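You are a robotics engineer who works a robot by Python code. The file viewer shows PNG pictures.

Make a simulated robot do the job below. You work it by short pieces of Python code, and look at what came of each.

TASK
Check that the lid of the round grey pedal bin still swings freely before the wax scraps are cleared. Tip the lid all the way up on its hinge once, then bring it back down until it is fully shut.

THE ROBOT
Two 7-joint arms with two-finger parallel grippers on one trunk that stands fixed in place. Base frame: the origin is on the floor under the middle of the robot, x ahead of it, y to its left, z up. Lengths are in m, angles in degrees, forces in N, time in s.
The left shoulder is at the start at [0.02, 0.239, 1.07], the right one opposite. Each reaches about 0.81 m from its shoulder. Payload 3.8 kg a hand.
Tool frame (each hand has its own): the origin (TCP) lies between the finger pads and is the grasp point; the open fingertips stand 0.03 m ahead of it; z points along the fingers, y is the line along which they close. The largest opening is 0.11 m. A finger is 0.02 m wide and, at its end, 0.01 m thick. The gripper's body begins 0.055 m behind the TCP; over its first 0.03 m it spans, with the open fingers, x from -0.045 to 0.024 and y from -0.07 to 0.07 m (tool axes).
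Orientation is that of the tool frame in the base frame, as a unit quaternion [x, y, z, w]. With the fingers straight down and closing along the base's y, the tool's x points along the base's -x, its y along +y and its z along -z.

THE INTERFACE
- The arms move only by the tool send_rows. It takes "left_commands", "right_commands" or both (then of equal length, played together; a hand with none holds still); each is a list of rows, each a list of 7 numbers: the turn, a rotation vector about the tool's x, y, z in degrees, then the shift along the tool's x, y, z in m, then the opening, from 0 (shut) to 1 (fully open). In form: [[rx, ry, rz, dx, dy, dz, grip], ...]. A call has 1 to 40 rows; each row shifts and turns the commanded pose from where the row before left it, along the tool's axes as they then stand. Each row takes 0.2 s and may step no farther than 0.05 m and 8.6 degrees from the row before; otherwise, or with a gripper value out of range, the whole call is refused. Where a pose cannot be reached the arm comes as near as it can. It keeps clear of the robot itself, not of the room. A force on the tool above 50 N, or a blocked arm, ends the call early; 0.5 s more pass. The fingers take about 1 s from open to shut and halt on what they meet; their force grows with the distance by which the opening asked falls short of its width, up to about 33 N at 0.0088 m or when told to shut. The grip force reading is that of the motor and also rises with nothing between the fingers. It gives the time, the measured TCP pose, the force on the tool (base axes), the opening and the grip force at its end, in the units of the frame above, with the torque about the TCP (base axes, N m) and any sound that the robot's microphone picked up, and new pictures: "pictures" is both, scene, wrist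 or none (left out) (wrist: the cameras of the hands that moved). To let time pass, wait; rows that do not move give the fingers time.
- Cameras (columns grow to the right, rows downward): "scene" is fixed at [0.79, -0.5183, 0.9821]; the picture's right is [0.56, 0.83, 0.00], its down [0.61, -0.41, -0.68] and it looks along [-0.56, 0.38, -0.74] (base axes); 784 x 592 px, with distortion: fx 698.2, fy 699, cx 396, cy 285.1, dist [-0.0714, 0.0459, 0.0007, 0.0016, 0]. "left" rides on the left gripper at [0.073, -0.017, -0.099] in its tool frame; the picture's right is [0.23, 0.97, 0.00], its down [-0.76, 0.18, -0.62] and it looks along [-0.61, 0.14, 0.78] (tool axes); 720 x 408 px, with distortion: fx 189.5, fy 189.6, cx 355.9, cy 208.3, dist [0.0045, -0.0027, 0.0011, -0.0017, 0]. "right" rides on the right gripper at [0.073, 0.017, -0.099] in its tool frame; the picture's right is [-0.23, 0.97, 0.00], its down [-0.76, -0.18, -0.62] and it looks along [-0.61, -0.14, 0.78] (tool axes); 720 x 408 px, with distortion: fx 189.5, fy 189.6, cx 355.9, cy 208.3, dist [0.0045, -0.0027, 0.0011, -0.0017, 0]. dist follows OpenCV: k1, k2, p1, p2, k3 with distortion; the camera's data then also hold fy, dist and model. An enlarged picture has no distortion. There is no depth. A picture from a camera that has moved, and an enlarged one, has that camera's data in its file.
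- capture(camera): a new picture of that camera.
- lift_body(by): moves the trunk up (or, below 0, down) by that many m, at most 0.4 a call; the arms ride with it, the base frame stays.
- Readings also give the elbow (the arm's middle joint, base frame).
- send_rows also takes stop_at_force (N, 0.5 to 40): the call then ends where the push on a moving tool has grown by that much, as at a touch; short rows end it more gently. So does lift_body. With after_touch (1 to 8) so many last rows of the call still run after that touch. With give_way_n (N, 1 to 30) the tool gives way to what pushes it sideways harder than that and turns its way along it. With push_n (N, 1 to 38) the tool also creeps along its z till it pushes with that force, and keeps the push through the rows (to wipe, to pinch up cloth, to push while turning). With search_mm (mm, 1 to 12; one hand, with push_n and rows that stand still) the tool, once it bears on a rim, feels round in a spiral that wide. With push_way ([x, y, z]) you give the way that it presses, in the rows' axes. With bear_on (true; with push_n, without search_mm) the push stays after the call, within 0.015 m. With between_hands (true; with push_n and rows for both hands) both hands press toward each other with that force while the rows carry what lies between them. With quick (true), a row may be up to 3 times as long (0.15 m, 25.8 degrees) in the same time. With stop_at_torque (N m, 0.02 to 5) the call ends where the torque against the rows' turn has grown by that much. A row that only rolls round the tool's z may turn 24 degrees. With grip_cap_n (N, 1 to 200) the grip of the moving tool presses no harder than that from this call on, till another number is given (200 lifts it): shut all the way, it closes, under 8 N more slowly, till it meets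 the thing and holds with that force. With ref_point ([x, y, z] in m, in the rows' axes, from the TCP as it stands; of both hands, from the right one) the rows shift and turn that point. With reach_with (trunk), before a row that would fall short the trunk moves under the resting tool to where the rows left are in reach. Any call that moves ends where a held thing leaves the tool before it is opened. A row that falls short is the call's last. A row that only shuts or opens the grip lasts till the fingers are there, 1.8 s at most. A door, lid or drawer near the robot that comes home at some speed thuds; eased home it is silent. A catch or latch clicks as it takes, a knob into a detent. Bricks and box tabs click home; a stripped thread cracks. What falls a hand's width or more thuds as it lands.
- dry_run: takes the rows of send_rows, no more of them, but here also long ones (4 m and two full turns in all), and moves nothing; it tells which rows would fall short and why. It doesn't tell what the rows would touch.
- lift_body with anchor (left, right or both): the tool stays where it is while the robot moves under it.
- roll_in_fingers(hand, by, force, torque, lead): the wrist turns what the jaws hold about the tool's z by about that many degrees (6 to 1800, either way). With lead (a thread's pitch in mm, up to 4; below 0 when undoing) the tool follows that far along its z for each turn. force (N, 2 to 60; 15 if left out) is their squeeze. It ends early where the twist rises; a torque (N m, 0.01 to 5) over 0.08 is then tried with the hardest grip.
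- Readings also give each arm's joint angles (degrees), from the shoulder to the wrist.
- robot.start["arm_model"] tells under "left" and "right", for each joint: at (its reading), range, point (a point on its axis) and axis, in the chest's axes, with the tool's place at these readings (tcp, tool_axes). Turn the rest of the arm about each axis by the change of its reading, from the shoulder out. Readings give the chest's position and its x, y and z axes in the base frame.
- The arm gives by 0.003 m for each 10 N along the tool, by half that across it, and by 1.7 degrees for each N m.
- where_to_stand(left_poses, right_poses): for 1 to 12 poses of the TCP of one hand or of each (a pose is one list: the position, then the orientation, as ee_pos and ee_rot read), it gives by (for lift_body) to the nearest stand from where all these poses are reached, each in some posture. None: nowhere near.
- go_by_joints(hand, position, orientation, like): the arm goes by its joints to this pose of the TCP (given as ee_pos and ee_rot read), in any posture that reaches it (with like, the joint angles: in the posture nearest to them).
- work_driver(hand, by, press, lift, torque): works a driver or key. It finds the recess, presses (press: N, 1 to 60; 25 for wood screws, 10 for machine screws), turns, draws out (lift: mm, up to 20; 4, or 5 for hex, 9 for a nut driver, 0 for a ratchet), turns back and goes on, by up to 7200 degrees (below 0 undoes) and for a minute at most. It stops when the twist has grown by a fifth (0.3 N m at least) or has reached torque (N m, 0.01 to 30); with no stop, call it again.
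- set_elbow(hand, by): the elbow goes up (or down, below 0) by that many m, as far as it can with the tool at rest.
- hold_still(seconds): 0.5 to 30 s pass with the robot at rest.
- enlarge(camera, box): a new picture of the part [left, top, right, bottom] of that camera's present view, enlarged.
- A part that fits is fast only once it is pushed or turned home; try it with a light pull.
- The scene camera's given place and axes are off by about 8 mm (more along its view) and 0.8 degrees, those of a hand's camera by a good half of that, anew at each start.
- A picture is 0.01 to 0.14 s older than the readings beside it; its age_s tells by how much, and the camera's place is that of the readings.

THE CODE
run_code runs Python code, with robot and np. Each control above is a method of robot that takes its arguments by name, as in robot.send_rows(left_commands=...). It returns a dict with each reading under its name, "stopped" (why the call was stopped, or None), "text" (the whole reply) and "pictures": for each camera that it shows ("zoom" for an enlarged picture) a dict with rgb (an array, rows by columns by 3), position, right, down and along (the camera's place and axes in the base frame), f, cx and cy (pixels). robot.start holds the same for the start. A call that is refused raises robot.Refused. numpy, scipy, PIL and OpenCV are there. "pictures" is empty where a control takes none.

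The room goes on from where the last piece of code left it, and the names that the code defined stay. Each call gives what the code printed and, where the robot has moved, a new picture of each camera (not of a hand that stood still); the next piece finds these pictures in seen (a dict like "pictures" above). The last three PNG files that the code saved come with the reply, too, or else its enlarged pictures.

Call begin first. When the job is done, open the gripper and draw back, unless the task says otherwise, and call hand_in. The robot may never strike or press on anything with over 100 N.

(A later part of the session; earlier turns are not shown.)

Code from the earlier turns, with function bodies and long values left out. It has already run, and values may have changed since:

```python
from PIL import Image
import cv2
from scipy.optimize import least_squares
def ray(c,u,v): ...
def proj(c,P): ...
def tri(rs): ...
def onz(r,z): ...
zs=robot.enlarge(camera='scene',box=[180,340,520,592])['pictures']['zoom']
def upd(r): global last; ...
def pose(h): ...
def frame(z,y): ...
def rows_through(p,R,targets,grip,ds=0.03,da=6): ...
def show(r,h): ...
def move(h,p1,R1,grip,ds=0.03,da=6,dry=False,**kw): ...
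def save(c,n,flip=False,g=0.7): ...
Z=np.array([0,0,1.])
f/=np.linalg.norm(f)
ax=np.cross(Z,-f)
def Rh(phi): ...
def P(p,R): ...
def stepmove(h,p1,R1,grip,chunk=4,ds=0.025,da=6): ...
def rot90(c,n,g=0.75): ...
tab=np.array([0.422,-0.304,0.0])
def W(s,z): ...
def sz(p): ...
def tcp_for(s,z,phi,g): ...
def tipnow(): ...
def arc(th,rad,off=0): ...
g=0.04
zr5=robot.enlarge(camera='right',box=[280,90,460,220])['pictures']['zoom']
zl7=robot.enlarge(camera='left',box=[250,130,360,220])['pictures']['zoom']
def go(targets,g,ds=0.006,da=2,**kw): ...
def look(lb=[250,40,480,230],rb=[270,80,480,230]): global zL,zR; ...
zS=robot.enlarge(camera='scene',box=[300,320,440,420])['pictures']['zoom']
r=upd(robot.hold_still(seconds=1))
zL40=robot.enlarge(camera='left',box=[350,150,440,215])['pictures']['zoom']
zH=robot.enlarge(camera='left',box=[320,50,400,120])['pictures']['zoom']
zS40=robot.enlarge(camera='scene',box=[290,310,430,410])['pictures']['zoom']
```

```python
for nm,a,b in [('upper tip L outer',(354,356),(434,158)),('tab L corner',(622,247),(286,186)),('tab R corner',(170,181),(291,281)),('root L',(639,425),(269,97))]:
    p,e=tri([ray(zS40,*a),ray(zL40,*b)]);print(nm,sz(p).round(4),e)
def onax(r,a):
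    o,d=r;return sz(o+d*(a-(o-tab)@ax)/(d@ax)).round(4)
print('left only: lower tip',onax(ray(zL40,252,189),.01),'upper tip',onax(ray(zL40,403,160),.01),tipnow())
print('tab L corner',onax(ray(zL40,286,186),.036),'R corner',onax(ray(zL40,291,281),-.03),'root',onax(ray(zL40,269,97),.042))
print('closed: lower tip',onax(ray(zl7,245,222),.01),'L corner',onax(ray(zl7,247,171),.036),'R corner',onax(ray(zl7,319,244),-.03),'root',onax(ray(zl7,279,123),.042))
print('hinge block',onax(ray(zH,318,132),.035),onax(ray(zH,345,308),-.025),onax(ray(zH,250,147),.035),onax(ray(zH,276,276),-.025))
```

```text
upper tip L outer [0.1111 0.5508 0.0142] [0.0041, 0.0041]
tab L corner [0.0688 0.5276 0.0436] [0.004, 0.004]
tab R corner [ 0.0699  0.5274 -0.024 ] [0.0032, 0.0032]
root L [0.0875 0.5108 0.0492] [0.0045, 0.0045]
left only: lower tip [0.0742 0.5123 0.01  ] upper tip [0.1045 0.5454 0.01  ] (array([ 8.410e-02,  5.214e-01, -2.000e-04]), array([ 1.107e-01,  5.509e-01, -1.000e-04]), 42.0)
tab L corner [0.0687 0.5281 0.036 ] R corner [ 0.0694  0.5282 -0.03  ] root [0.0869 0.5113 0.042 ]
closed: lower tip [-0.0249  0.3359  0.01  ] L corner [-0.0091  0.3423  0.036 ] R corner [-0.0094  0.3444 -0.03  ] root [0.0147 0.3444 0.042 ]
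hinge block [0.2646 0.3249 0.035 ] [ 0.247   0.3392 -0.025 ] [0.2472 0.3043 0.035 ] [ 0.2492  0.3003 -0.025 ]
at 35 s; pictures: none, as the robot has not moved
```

```python
Hs,Hz=0.271,0.345
def ontip(th,phi,d,rad=0.271):
    s,z=arc(th,rad);p=np.radians(phi);return (s+d*np.cos(p),z-d*np.sin(p),phi)
print(ontip(43.5,42,0.014))
r=go([ontip(th,phi,.014) for th,phi in [(48,51),(54,62),(60,73)]],g,ds=0.005,da=2.5,stop_at_force=5)
if not r['stopped']:
    r=go([ontip(61,74,.04)],g,ds=0.003,da=2.5,stop_at_force=4.5)
r=upd(robot.hold_still(seconds=1));print(r['right_contact_force'],r['right_wrist_torque'])
look([300,40,500,200],[290,60,500,220])
```

```text
(np.float64(0.08482757301235358), np.float64(0.5221762615239832), 42)
20 None ['time: 39.7'] F [-1.4, 0.9, -1.2] T [0.01, 0.02, -0.01] (array([ 0.1385,  0.5649, -0.0008]), array([ 0.1765,  0.5766, -0.0009]), 72.8) [0.2024, -0.4157, 0.7106]
9 None ['time: 41.8'] F [-1.0, 1.7, 0.0] T [0.01, 0.03, 0.01] (array([0.1509, 0.5461, 0.0019]), array([0.1891, 0.5571, 0.0021]), 73.9) [0.2074, -0.4094, 0.7089]
[-1.3, 0.8, 0.3] [0.02, -0.02, -0.04]
at 43 s; pictures: scene, right, a.png, b.png
```

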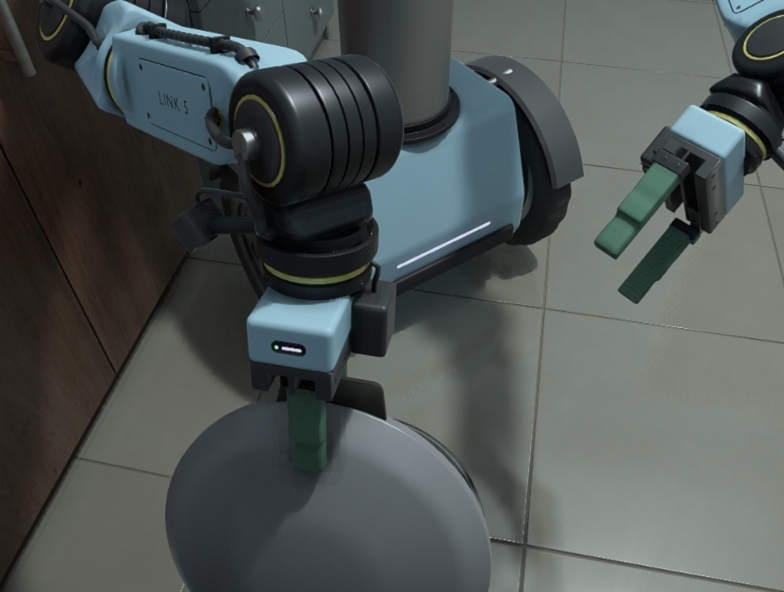

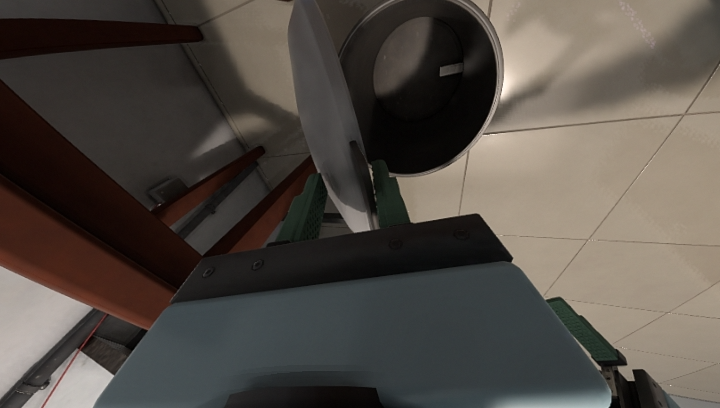

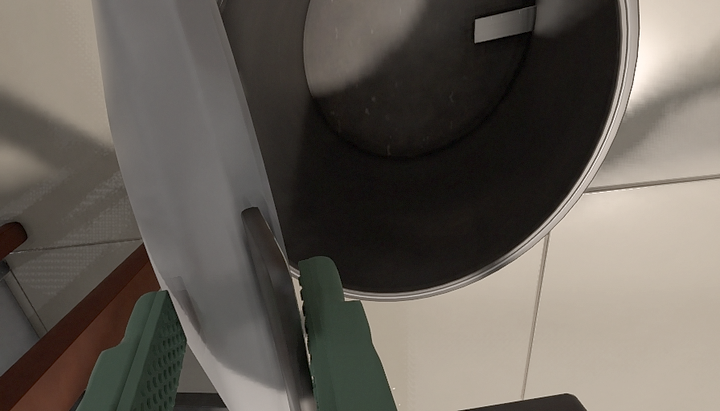

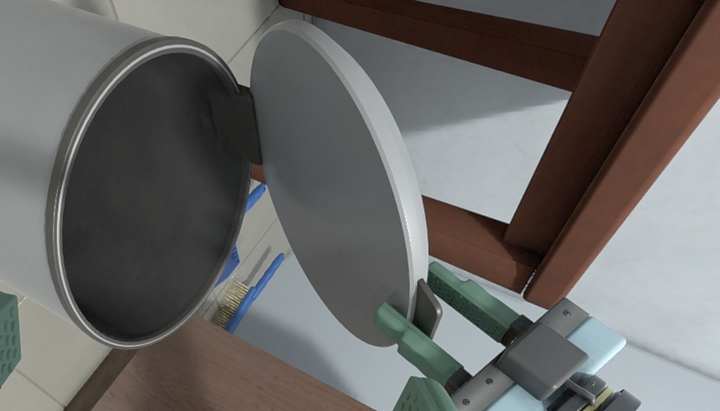

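```python
r=go([(*arc(th,.234),phi) for th,phi in [(64,73),(70,72),(76,70)]],g,ds=0.003,da=2,stop_at_force=3)
r=upd(robot.hold_still(seconds=1));print(r['right_contact_force'],r['right_wrist_torque'])
look([160,10,500,200],[290,60,500,220])
```

```text
24 None ['time: 48.0'] F [-1.0, 0.4, -0.2] T [0.02, 0.0, -0.01] (array([ 0.2139,  0.5713, -0.0006]), array([ 0.2513,  0.5849, -0.001 ]), 70.1) [0.2389, -0.4092, 0.7418]
[-0.3, 0.4, 0.5] [-0.01, -0.01, -0.01]
at 49 s; pictures: scene, right, a.png, b.png
```

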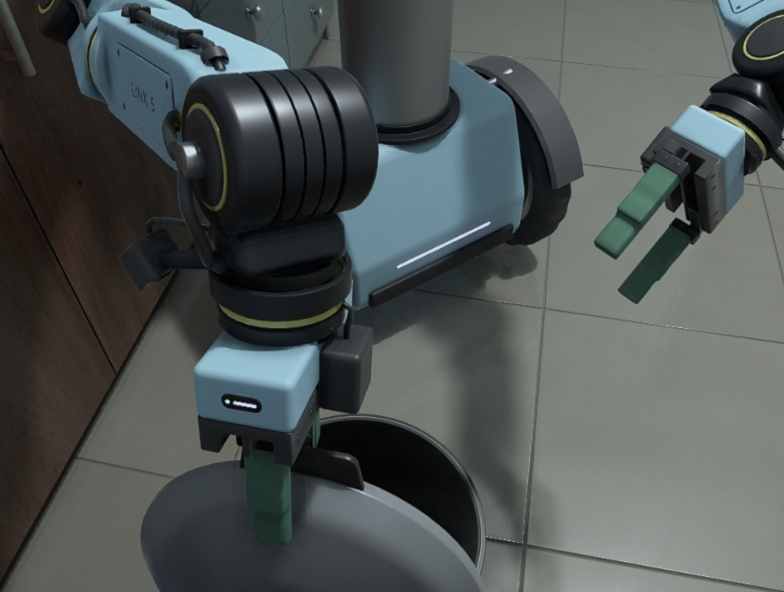

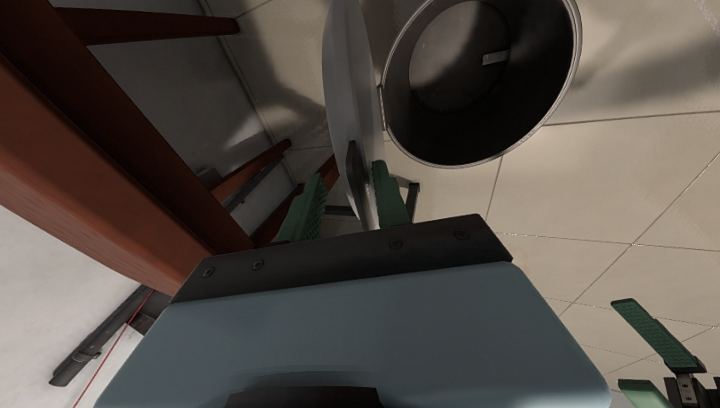

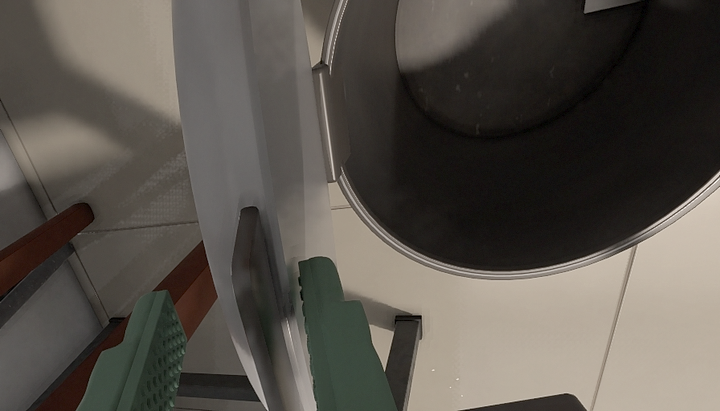

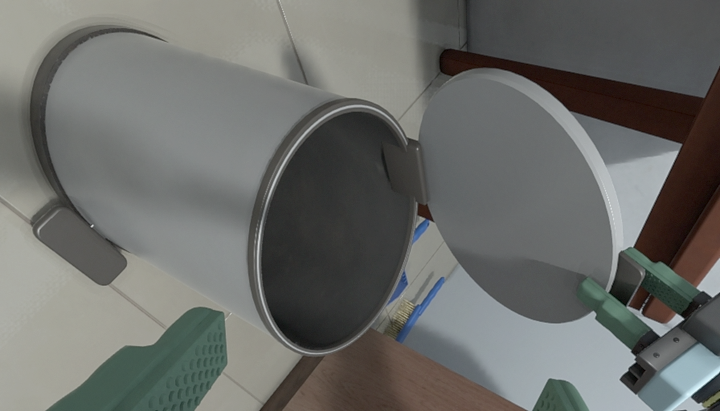

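```python
def rimpix():
    c=robot.enlarge(camera='scene',box=[400,400,500,500])['pictures']['zoom']
    im=cv2.GaussianBlur(c['rgb'].astype(np.float32).mean(2),(0,0),1.5)
    return c,im
c0,im0=rimpix();print(im0.shape);save(c0,'c.png')
def rimedge(im,cols=(200,260,320)):
    out=[]
    for x in cols:
        col=im[:,x-2:x+3].mean(1);d=np.diff(col[:420]);out.append(int(np.argmin(d)))
    return out
print(rimedge(im0))
for th,phi in [(80,69),(84,68),(88,67)]:
    r=go([(*arc(th,.234),phi)],g,ds=0.002,da=2,stop_at_force=2.5)
    h=upd(robot.hold_still(seconds=1));c1,im1=rimpix();print(th,h['right_contact_force'],h['right_wrist_torque'],rimedge(im1))
    if r['stopped'] or np.abs(np.array(rimedge(im1))-rimedge(im0)).max()>4: break
save(c1,'c.png')
look([160,10,500,200],[290,60,500,220])
```

```text
(591, 784)
[185, 221, 265]
9 None ['time: 51.2'] F [0.1, -0.9, -0.5] T [0.0, 0.0, 0.01] (array([ 2.320e-01,  5.735e-01, -2.000e-04]), array([ 2.692e-01,  5.876e-01, -1.000e-04]), 69.3) [0.2461, -0.4071, 0.7515]
80 [0.7, -0.1, -0.5] [0.0, 0.0, -0.01] [185, 221, 265]
8 None ['time: 54.3'] F [0.4, -0.9, -0.2] T [0.01, 0.0, 0.0] (array([2.467e-01, 5.791e-01, 1.000e-04]), array([2.832e-01, 5.940e-01, 2.000e-04]), 67.8) [0.2553, -0.4045, 0.7567]
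84 [0.4, -0.1, 0.3] [-0.02, 0.03, 0.01] [185, 221, 265]
8 None ['time: 57.2'] F [-0.3, 0.1, 0.4] T [-0.01, 0.01, -0.04] (array([ 0.2623,  0.5779, -0.0006]), array([ 0.2989,  0.5934, -0.0006]), 67.0) [0.2645, -0.3975, 0.7722]
88 [0.1, -0.2, -0.7] [-0.01, 0.04, 0.03] [185, 221, 265]
at 58 s; pictures: scene, right, c.png, a.png, b.png
```

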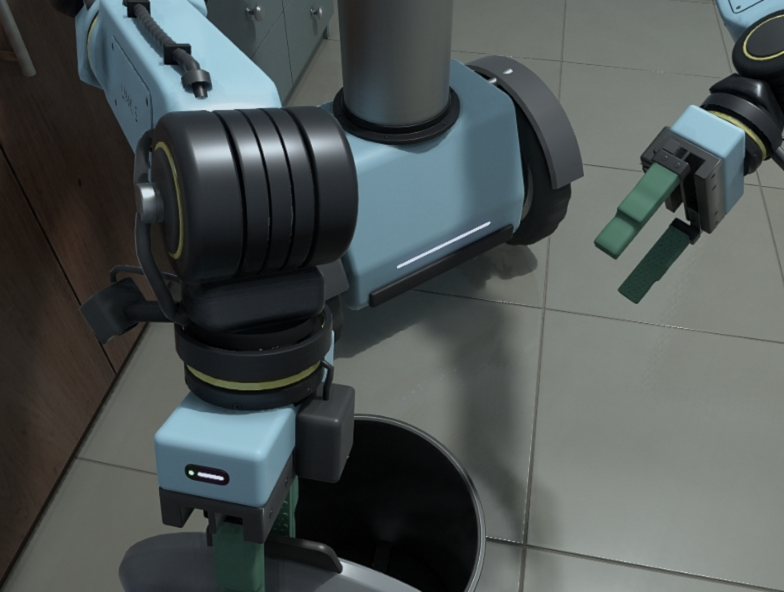

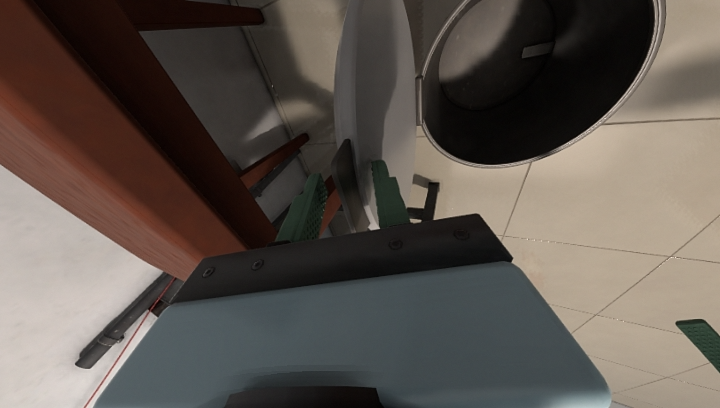

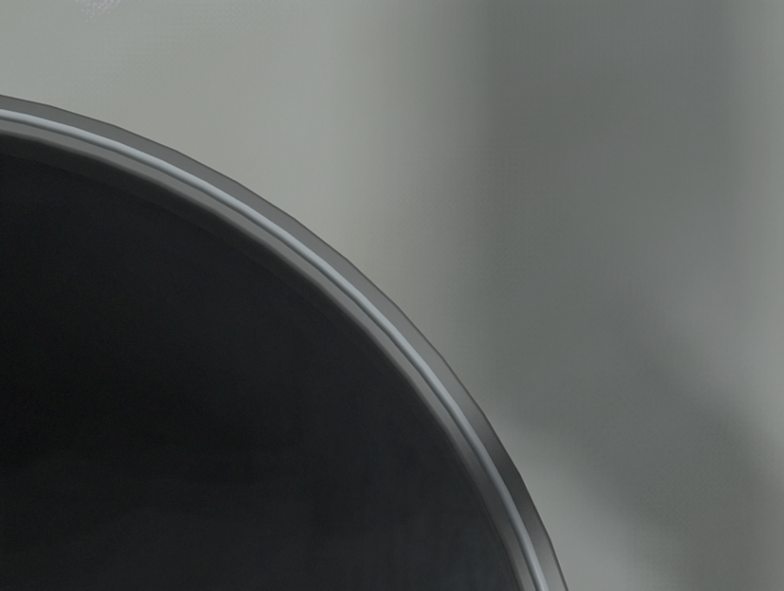

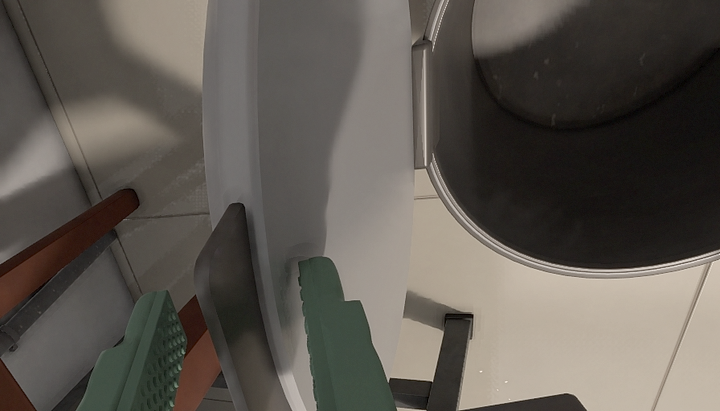

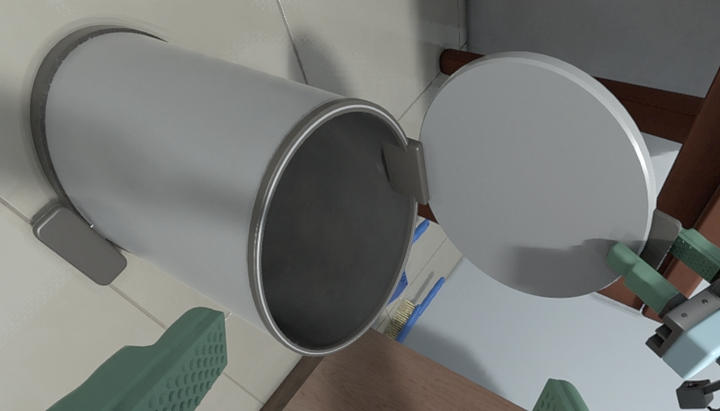

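```python
for th,phi in [(91,66),(94,65),(97,63)]:
    r=go([(*arc(th,.233),phi)],g,ds=0.002,da=2,stop_at_force=2.5)
    h=upd(robot.hold_still(seconds=1));c1,im1=rimpix();print(th,h['right_contact_force'],h['right_wrist_torque'],rimedge(im1),h['right_joint angles'])
    if r['stopped'] or np.abs(np.array(rimedge(im1))-rimedge(im0)).max()>4: break
look([300,10,540,200],[290,90,460,220])
```

```text
7 None ['time: 59.9'] F [-0.7, -0.2, 1.1] T [-0.02, 0.0, -0.02] (array([0.2741, 0.5772, 0.0015]), array([0.3101, 0.5932, 0.0016]), 66.0) [0.2724, -0.3937, 0.777]
91 [0.4, -0.2, 0.3] [0.04, 0.02, -0.01] [185, 221, 265] [57.1, 30.7, -25.5, 43.6, 22.8, -77.2, -51.2]
7 stopped in row 6 (right hand): the force on the tool changed by as much as was asked; the commanded pose now lies on the row's line, as far along as the tool got ['time: 62.5', "stopped in row 6 (right hand): the force on the tool changed by as much as was asked; the commanded pose now lies on the row's line, as far along as the tool got"] F [-0.8, 0.2, -0.1] T [-0.01, 0.05, 0.01] (array([2.809e-01, 5.791e-01, 1.000e-04]), array([3.169e-01, 5.955e-01, 2.000e-04]), 65.5) [0.2763, -0.3894, 0.7869]
94 [-0.4, 1.1, -0.5] [0.02, -0.01, 0.03] [164, 224, 269] [58.6, 30.2, -25.6, 40.6, 22.5, -75.4, -52.2]
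at 64 s; pictures: scene, right, a.png, b.png
```

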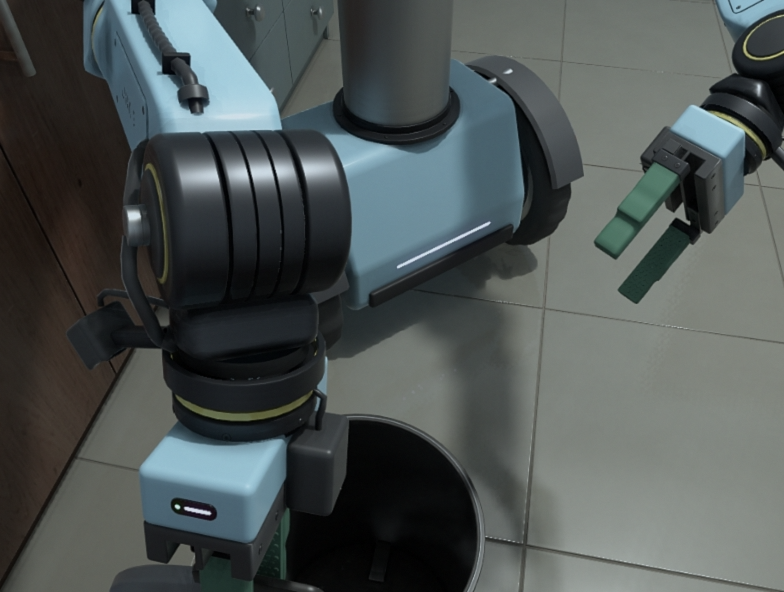

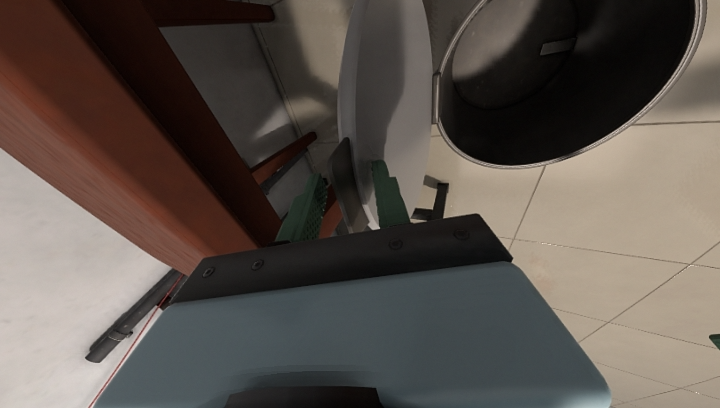

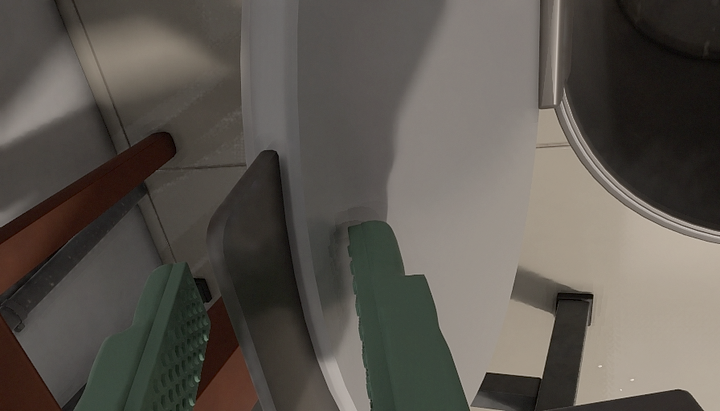

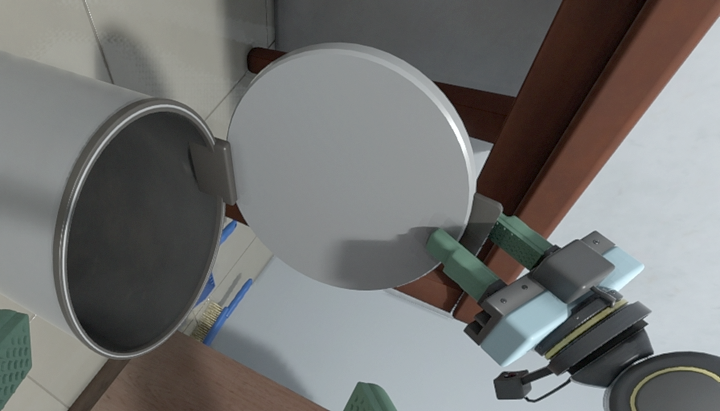

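```python
def shift(a,b):
    w=np.eye(2,3,dtype=np.float32)
    m=np.zeros(a.shape,np.uint8);m[60:590,0:600]=1
    ga=cv2.Laplacian(cv2.GaussianBlur(a,(0,0),3),cv2.CV_32F);gb=cv2.Laplacian(cv2.GaussianBlur(b,(0,0),3),cv2.CV_32F)
    cc,w=cv2.findTransformECC(ga,gb,w,cv2.MOTION_TRANSLATION,(3,100,1e-5),m,5);return w[:,2].round(2)
print('rim shift px',shift(im0,im1))
def lidangle(c,pts):
    def res(x):
        th,a0,rc,rad=x;t=np.radians(th);n=-f*np.sin(t)+Z*np.cos(t);u=f*np.cos(t)+Z*np.sin(t)
        Hh=W(Hs-0.008,Hz-0.004);out=[]
        for p in pts:
            o,d=ray(c,*p);q=o+d*((Hh-o)@n)/(d@n)-Hh
            out.append(np.hypot(q@u-rc,q@ax-a0)-rad)
        return out+[(rad-0.125)*.2,(a0-0.003)*.5]
    s=least_squares(res,[90,0,.125,.125]);return s.x.round(4),np.abs(s.fun).max().round(4)
print(lidangle(zL,[(228,135),(245,90),(290,56),(340,49),(400,67),(450,118),(470,185),(440,264),(375,290),(320,279),(270,247),(240,207)]))
print('tab corner',onax(ray(zL,501,206),.036)+[.008,.007,0],'root',onax(ray(zL,478,194),.042)+[.008,.007,0])
h=upd(robot.hold_still(seconds=2));print('before',h['right_contact_force'],h['right_wrist_torque'])
s0,z0,_=tipnow()[0]
r=go([(s0+0.003,z0,65.5)],g,ds=0.001)
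h=upd(robot.hold_still(seconds=2));c2,im2=rimpix();print('after',h['right_contact_force'],h['right_wrist_torque'],shift(im0,im2),tipnow())
look([300,10,540,200],[290,90,460,220])
```

```text
rim shift px [-3.5   0.42]
(array([9.37562e+01, 7.10000e-03, 1.24600e-01, 1.25600e-01]), np.float64(0.0022))
tab corner [0.3003 0.6153 0.036 ] root [0.2979 0.5944 0.042 ]
before [0.3, -0.1, -0.4] [-0.01, -0.01, -0.04]
4 None ['time: 66.7'] F [-3.7, 3.3, 0.7] T [0.15, 0.13, -0.06] (array([ 2.838e-01,  5.790e-01, -2.000e-04]), array([ 3.205e-01,  5.958e-01, -1.000e-04]), 65.5) [0.2788, -0.3891, 0.7901]
Traceback (most recent call last):
  File "code27", line 22, in <module>
    h=upd(robot.hold_still(seconds=2));c2,im2=rimpix();print('after',h['right_contact_force'],h['right_wrist_torque'],shift(im0,im2),tipnow())
                                                                                                                      ~~~~~^^^^^^^^^
  File "code27", line 6, in shift
    cc,w=cv2.findTransformECC(ga,gb,w,cv2.MOTION_TRANSLATION,(3,100,1e-5),m,5);return w[:,2].round(2)
         ~~~~~~~~~~~~~~~~~~~~^^^^^^^^^^^^^^^^^^^^^^^^^^^^^^^^^^^^^^^^^^^^^^^^^
cv2.error: OpenCV(4.12.0) /io/opencv/modules/video/src/ecc.cpp:589: error: (-7:Iterations do not converge) The algorithm stopped before its convergence. The correlation is going to be minimized. Images may be uncorrelated or non-overlapped in function 'findTransformECC'
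at 69 s; pictures: scene, 114_zoom.png
```

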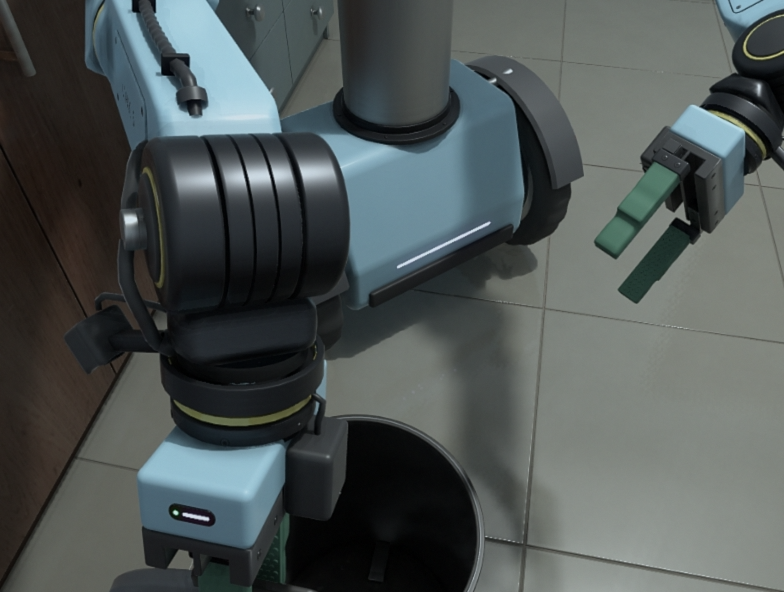

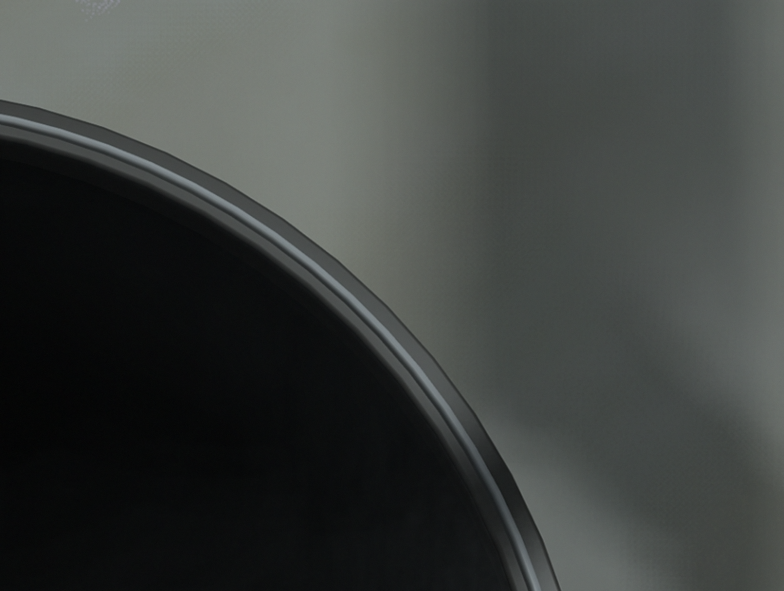

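```python
print(h['right_contact_force'])
r=go([(*arc(90,.234),66)],g,ds=0.003)
r=go([(*arc(th,.234),phi) for th,phi in [(84,68),(76,70),(70,72),(64,73),(59.5,74)]],g,ds=0.004,da=2,stop_at_force=5)
h=upd(robot.hold_still(seconds=1));c2,im2=rimpix();print(h['right_contact_force'],rimedge(im2))
look([300,40,500,200],[290,60,500,220])
```

```text
[-3.9, 4.3, 0.1]
5 None ['time: 70.1'] F [-0.7, -0.2, 0.1] T [-0.02, 0.0, 0.0] (array([0.2722, 0.5767, 0.0009]), array([3.083e-01, 5.927e-01, 5.000e-04]), 66.0) [0.2711, -0.3959, 0.7734]
33 None ['time: 77.2'] F [0.0, 0.4, -0.2] T [0.0, -0.02, 0.02] (array([ 0.1524,  0.5468, -0.0024]), array([ 0.1903,  0.5579, -0.0021]), 73.6) [0.2043, -0.4142, 0.7104]
[-0.1, -0.3, 0.5] [166, 226, 272]
at 78 s; pictures: scene, right, a.png, b.png
```

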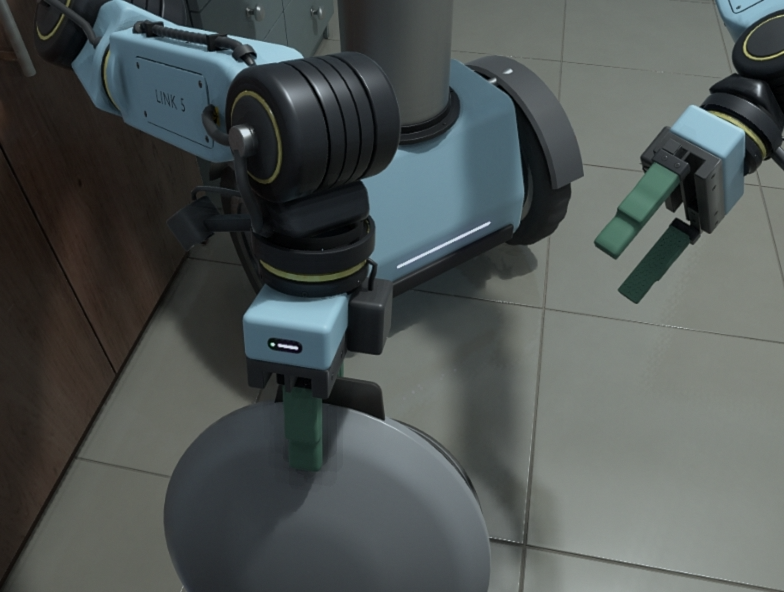

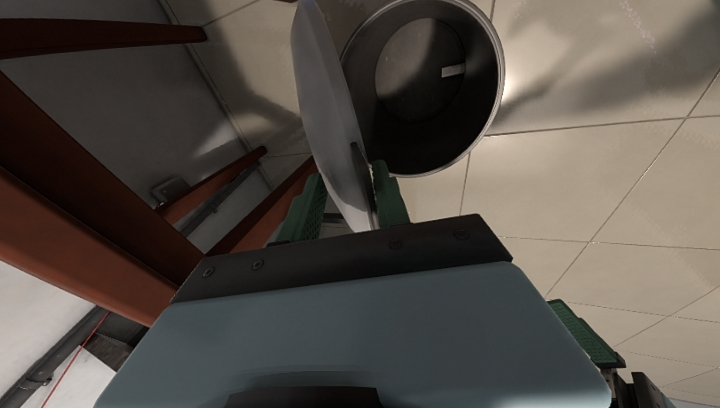

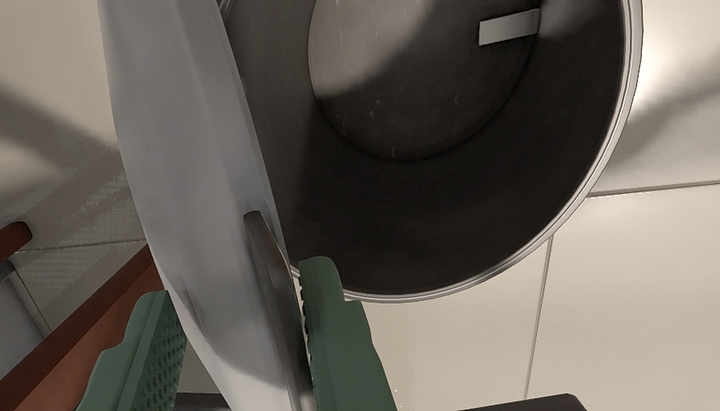

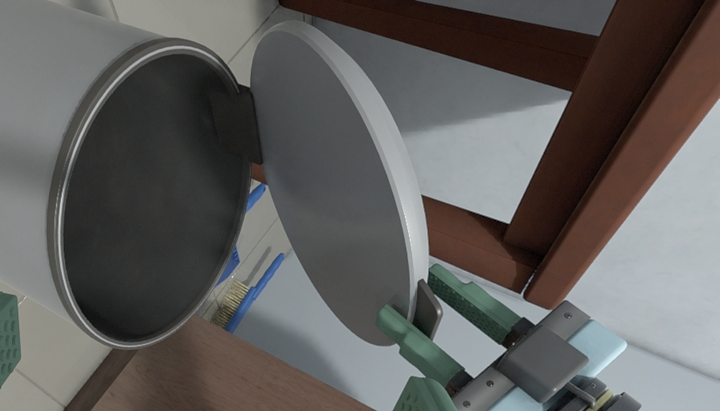

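```python
r=go([ontip(60,73,.016)],g,ds=0.003,da=2,stop_at_force=5)
r=go([ontip(th,th+12,.015) for th in (54,48,42,36)],g,ds=0.005,da=2,stop_at_force=5)
look([280,100,440,220],[335,125,405,195])
Image.open('b.png').save('c.png')
```

```text
8 None ['time: 80.3'] F [-0.2, 0.0, -0.3] T [0.01, 0.0, 0.02] (array([1.395e-01, 5.646e-01, 3.000e-04]), array([1.774e-01, 5.758e-01, 3.000e-04]), 73.5) [0.2057, -0.4162, 0.7114]
24 None ['time: 85.6'] F [-0.4, 0.3, -0.5] T [-0.01, 0.02, -0.02] (array([ 6.330e-02,  4.929e-01, -3.000e-04]), array([ 9.270e-02,  5.198e-01, -4.000e-04]), 47.5) [0.1173, -0.4092, 0.6549]
at 86 s; pictures: scene, right, a.png, b.png, c.png
```

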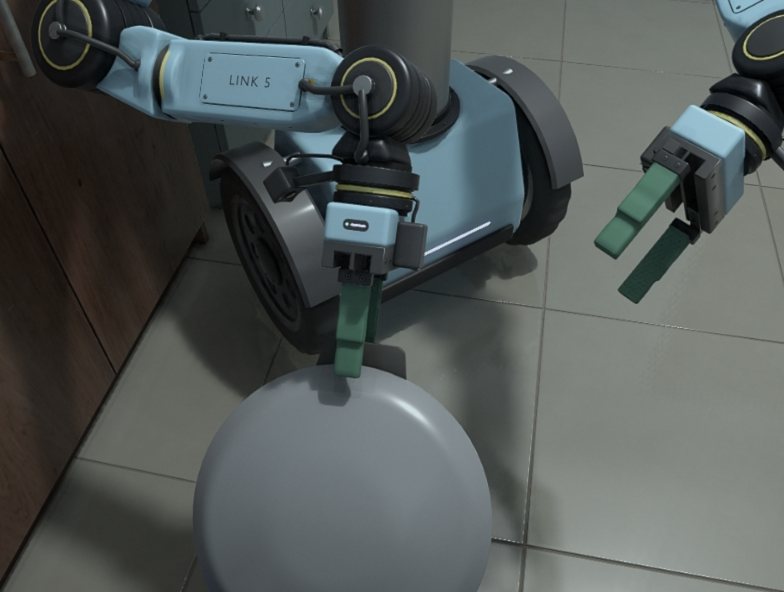

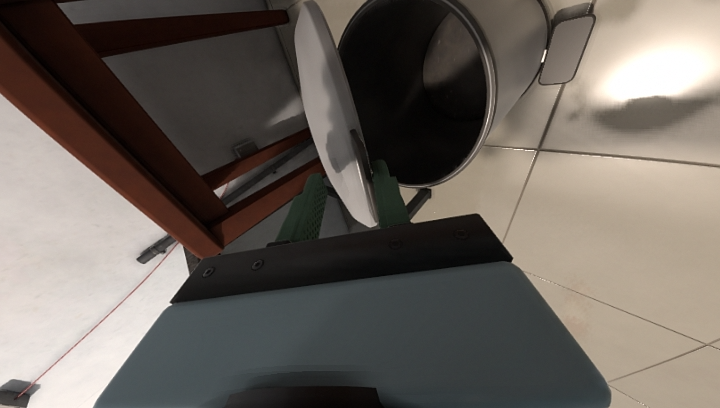

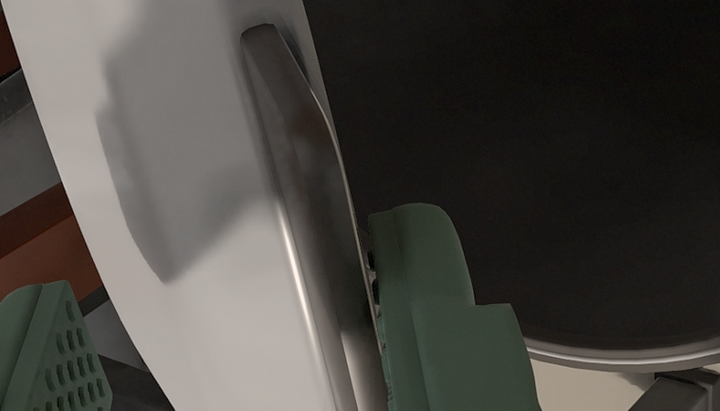

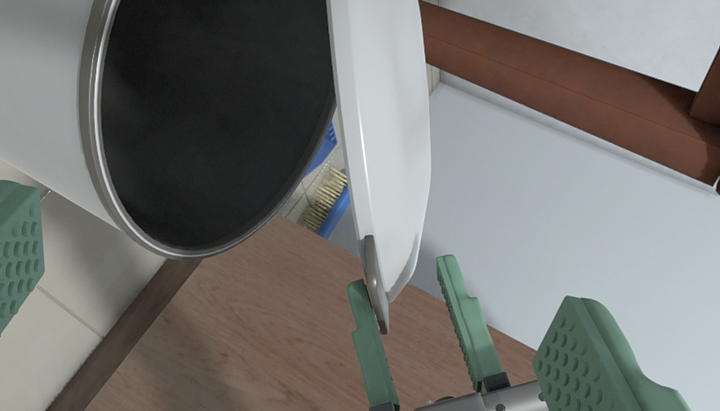

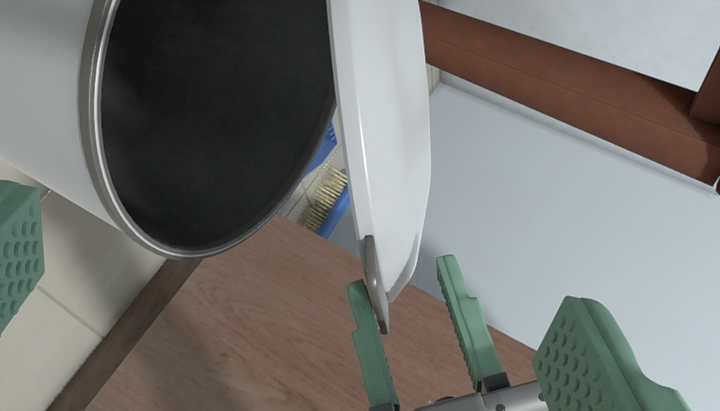

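```python
r=go([ontip(th,th+13,.0155) for th in (30,24,18,12,6)],g,ds=0.005,da=2,stop_at_force=5)
if not r['stopped']:
    r=go([(0.0145,0.355,16),(0.014,0.336,15)],g,ds=0.0018,da=1,stop_at_force=4)
h=upd(robot.hold_still(seconds=1));print(h['right_contact_force'])
look([250,120,360,210],[280,90,460,220])
```

```text
30 None ['time: 92.1'] F [-0.4, 0.1, -0.8] T [0.01, 0.0, -0.02] (array([1.440e-02, 3.681e-01, 1.000e-04]), array([2.750e-02, 4.058e-01, 2.000e-04]), 19.2) [0.0865, -0.3334, 0.6085]
19 None ['time: 96.2'] F [0.4, -0.6, 0.1] T [0.02, -0.01, 0.0] (array([0.0147, 0.3374, 0.0017]), array([0.0249, 0.3755, 0.0016]), 15.0) [0.0971, -0.3073, 0.6013]
[-0.8, -0.1, -0.2]
at 97 s; pictures: scene, right, a.png, b.png
```

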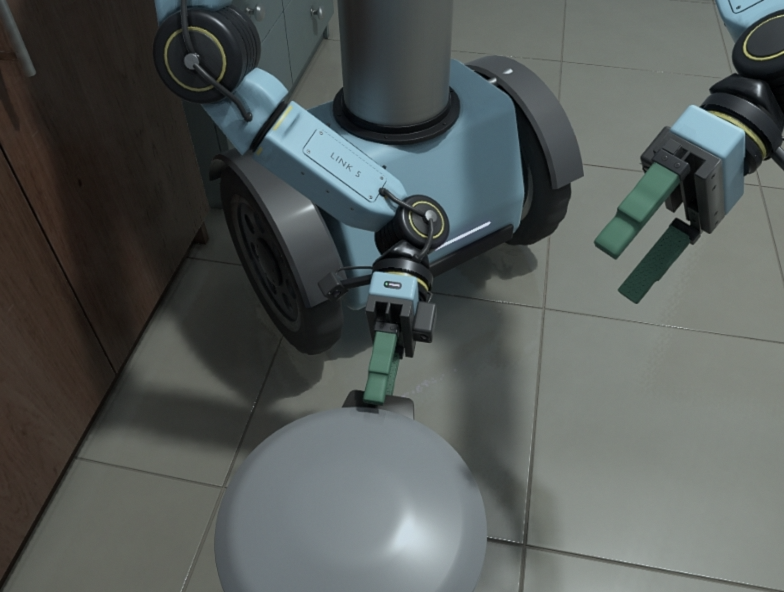

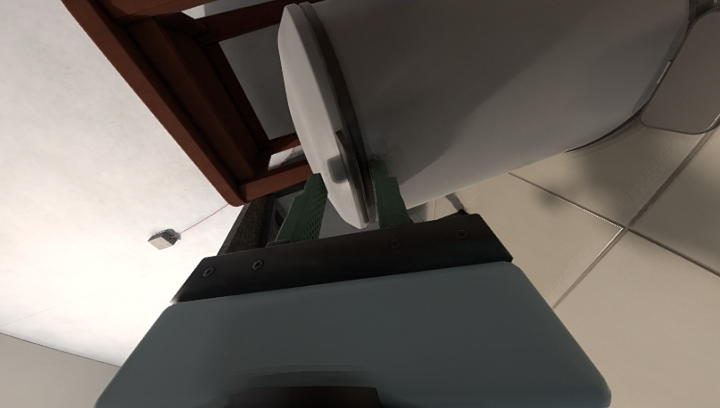

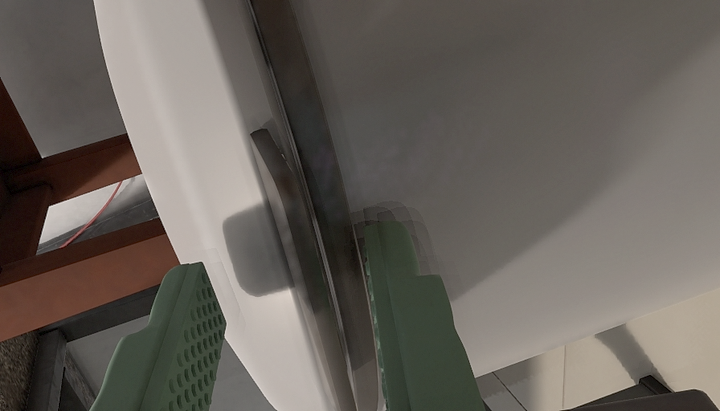

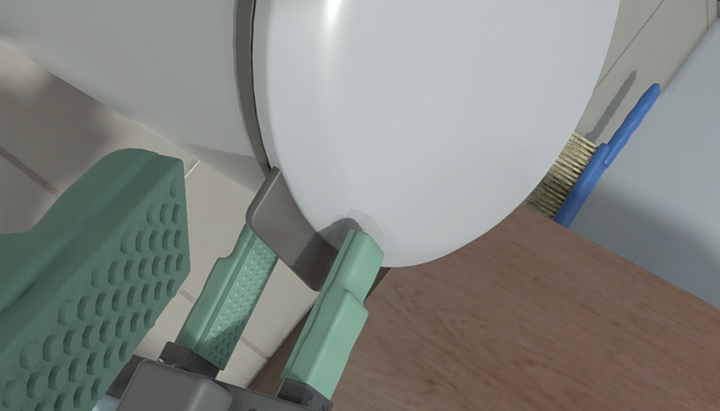

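```python
r=go([(-0.015,0.337,15)],g,ds=0.005,stop_at_force=4)
r=go([(-0.015,0.343,15)],g,ds=0.005)
z=robot.enlarge(camera='right',box=[280,90,460,220])['pictures']['zoom']
Image.fromarray(np.vstack([((c['rgb']/255.)**.6*255).astype(np.uint8) for c in (zr5,z)])).save('a.png')
z=robot.enlarge(camera='left',box=[250,130,360,220])['pictures']['zoom']
Image.fromarray(np.vstack([c['rgb'] for c in (zl7,z)])).save('b.png')
```

```text
6 None ['time: 98.8'] F [0.9, -0.1, 0.3] T [0.0, -0.01, -0.01] (array([-0.0154,  0.3375, -0.0009]), array([-0.0051,  0.3756, -0.0009]), 15.2) [0.0832, -0.2995, 0.6013]
2 None ['time: 99.4'] F [0.5, 0.0, 1.0] T [0.0, 0.01, -0.03] (array([-0.0135,  0.3425,  0.0014]), array([-0.0035,  0.3807,  0.0011]), 14.6) [0.0832, -0.2995, 0.6013]
at 99 s; pictures: scene, right, a.png, b.png
```

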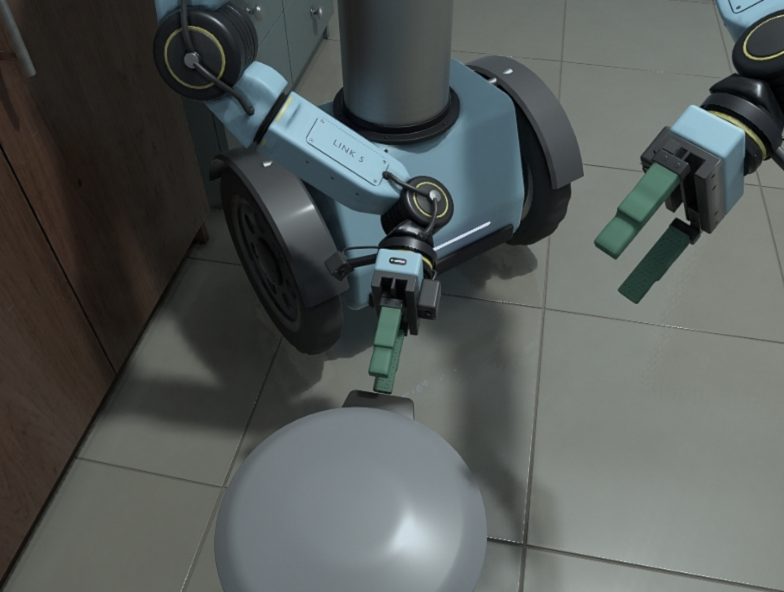

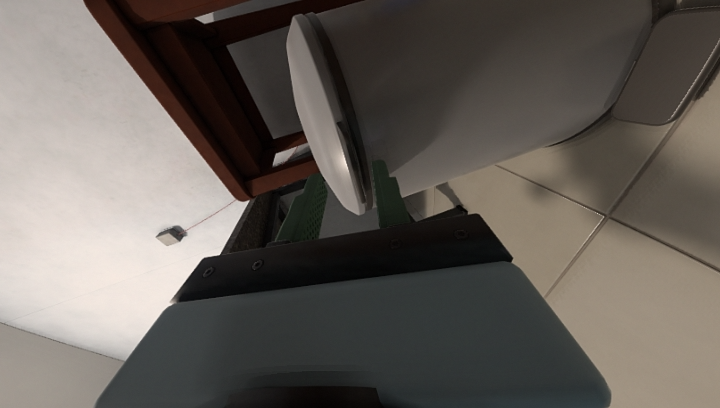

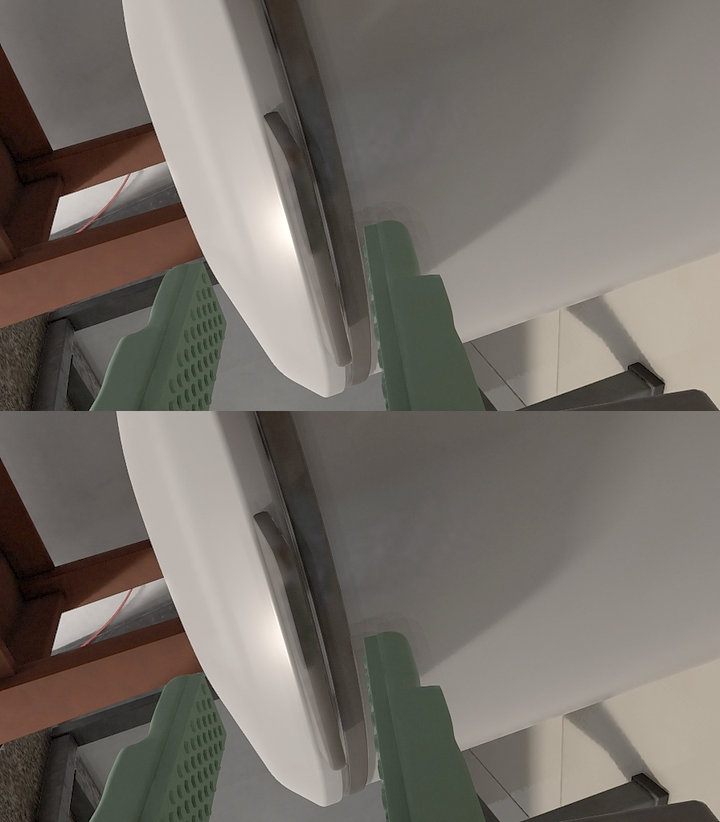

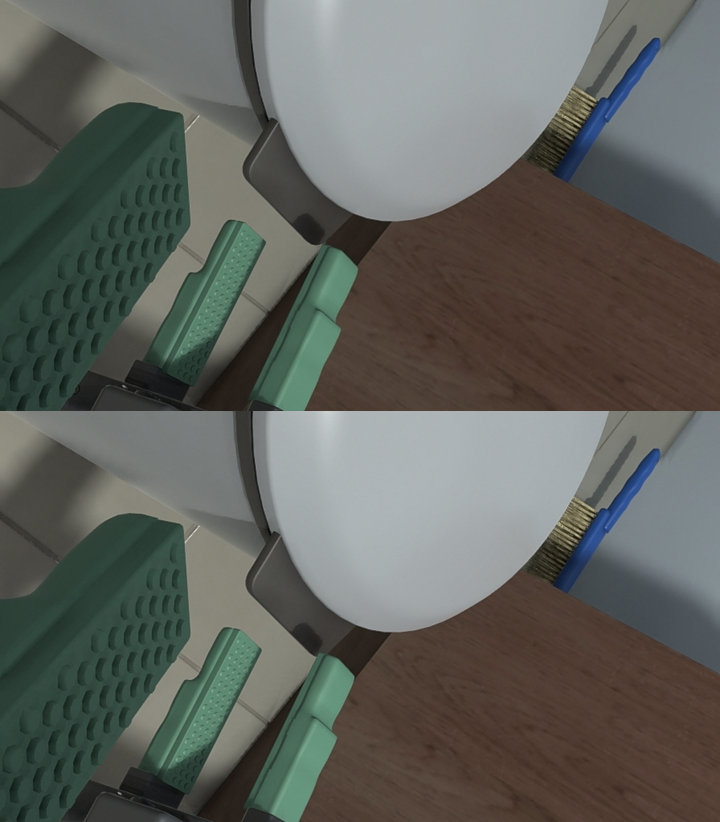

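```python
r=move('right',tab+0.065*f+Z*0.42,Rh(25),g/.11,ds=0.012,da=3)
r=upd(robot.send_rows(right_commands=[[0,0,0,0,0,0,1]]*2))
r=upd(robot.lift_body(by=0.16));print(r['stopped'],r['right_ee_pos'],r['left_ee_pos'],r['right_width'],r['right_elbow'])
z=robot.enlarge(camera='scene',box=[180,340,520,592])['pictures']['zoom']
Image.fromarray(np.hstack([c['rgb'] for c in (zs,z)])).save('a.png')
```

```text
time: 100.9
left_ee_pos: [0.5489, -0.126, 0.5768]
left_ee_rot: [0.879, 0.054, 0.027, 0.472]
left_contact_force: [-0.3, -0.3, 0.0]
left_wrist_torque: [-0.01, 0.0, 0.0]
left_width: 0.1102
left_gripper_force: 0.0
left_joint angles: [54.2, -2.6, -58.2, 43.9, 93.3, -49.4, -156.5]
left_elbow: [0.2876, 0.2005, 0.7352]
right_ee_pos: [0.3737, -0.2576, 0.4211]
right_ee_rot: [-0.331, 0.777, -0.495, 0.204]
right_contact_force: [0.6, 0.7, 0.4]
right_wrist_torque: [0.03, 0.03, 0.01]
right_width: 0.0395
right_gripper_force: 0.1
right_joint angles: [2.9, 22.0, -50.2, 90.2, -48.3, -85.6, 13.5]
right_elbow: [0.0551, -0.3377, 0.6032]
right joints allow a turn about the tool's z of: [170.0, -250.0]
trunk travel left (down, up): [-0.007, 0.563]
chest position: [-0.0003, 0.0004, 0.9105]
chest axes: [[1.0, 0.0, 0.0], [0.0, 1.0, 0.0], [0.0, 0.0, 1.0]]
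None [0.3741, -0.2586, 0.5803] [0.5502, -0.1264, 0.7371] 0.11 [0.0566, -0.3416, 0.7642]
at 105 s; pictures: scene, right, left, a.png
```

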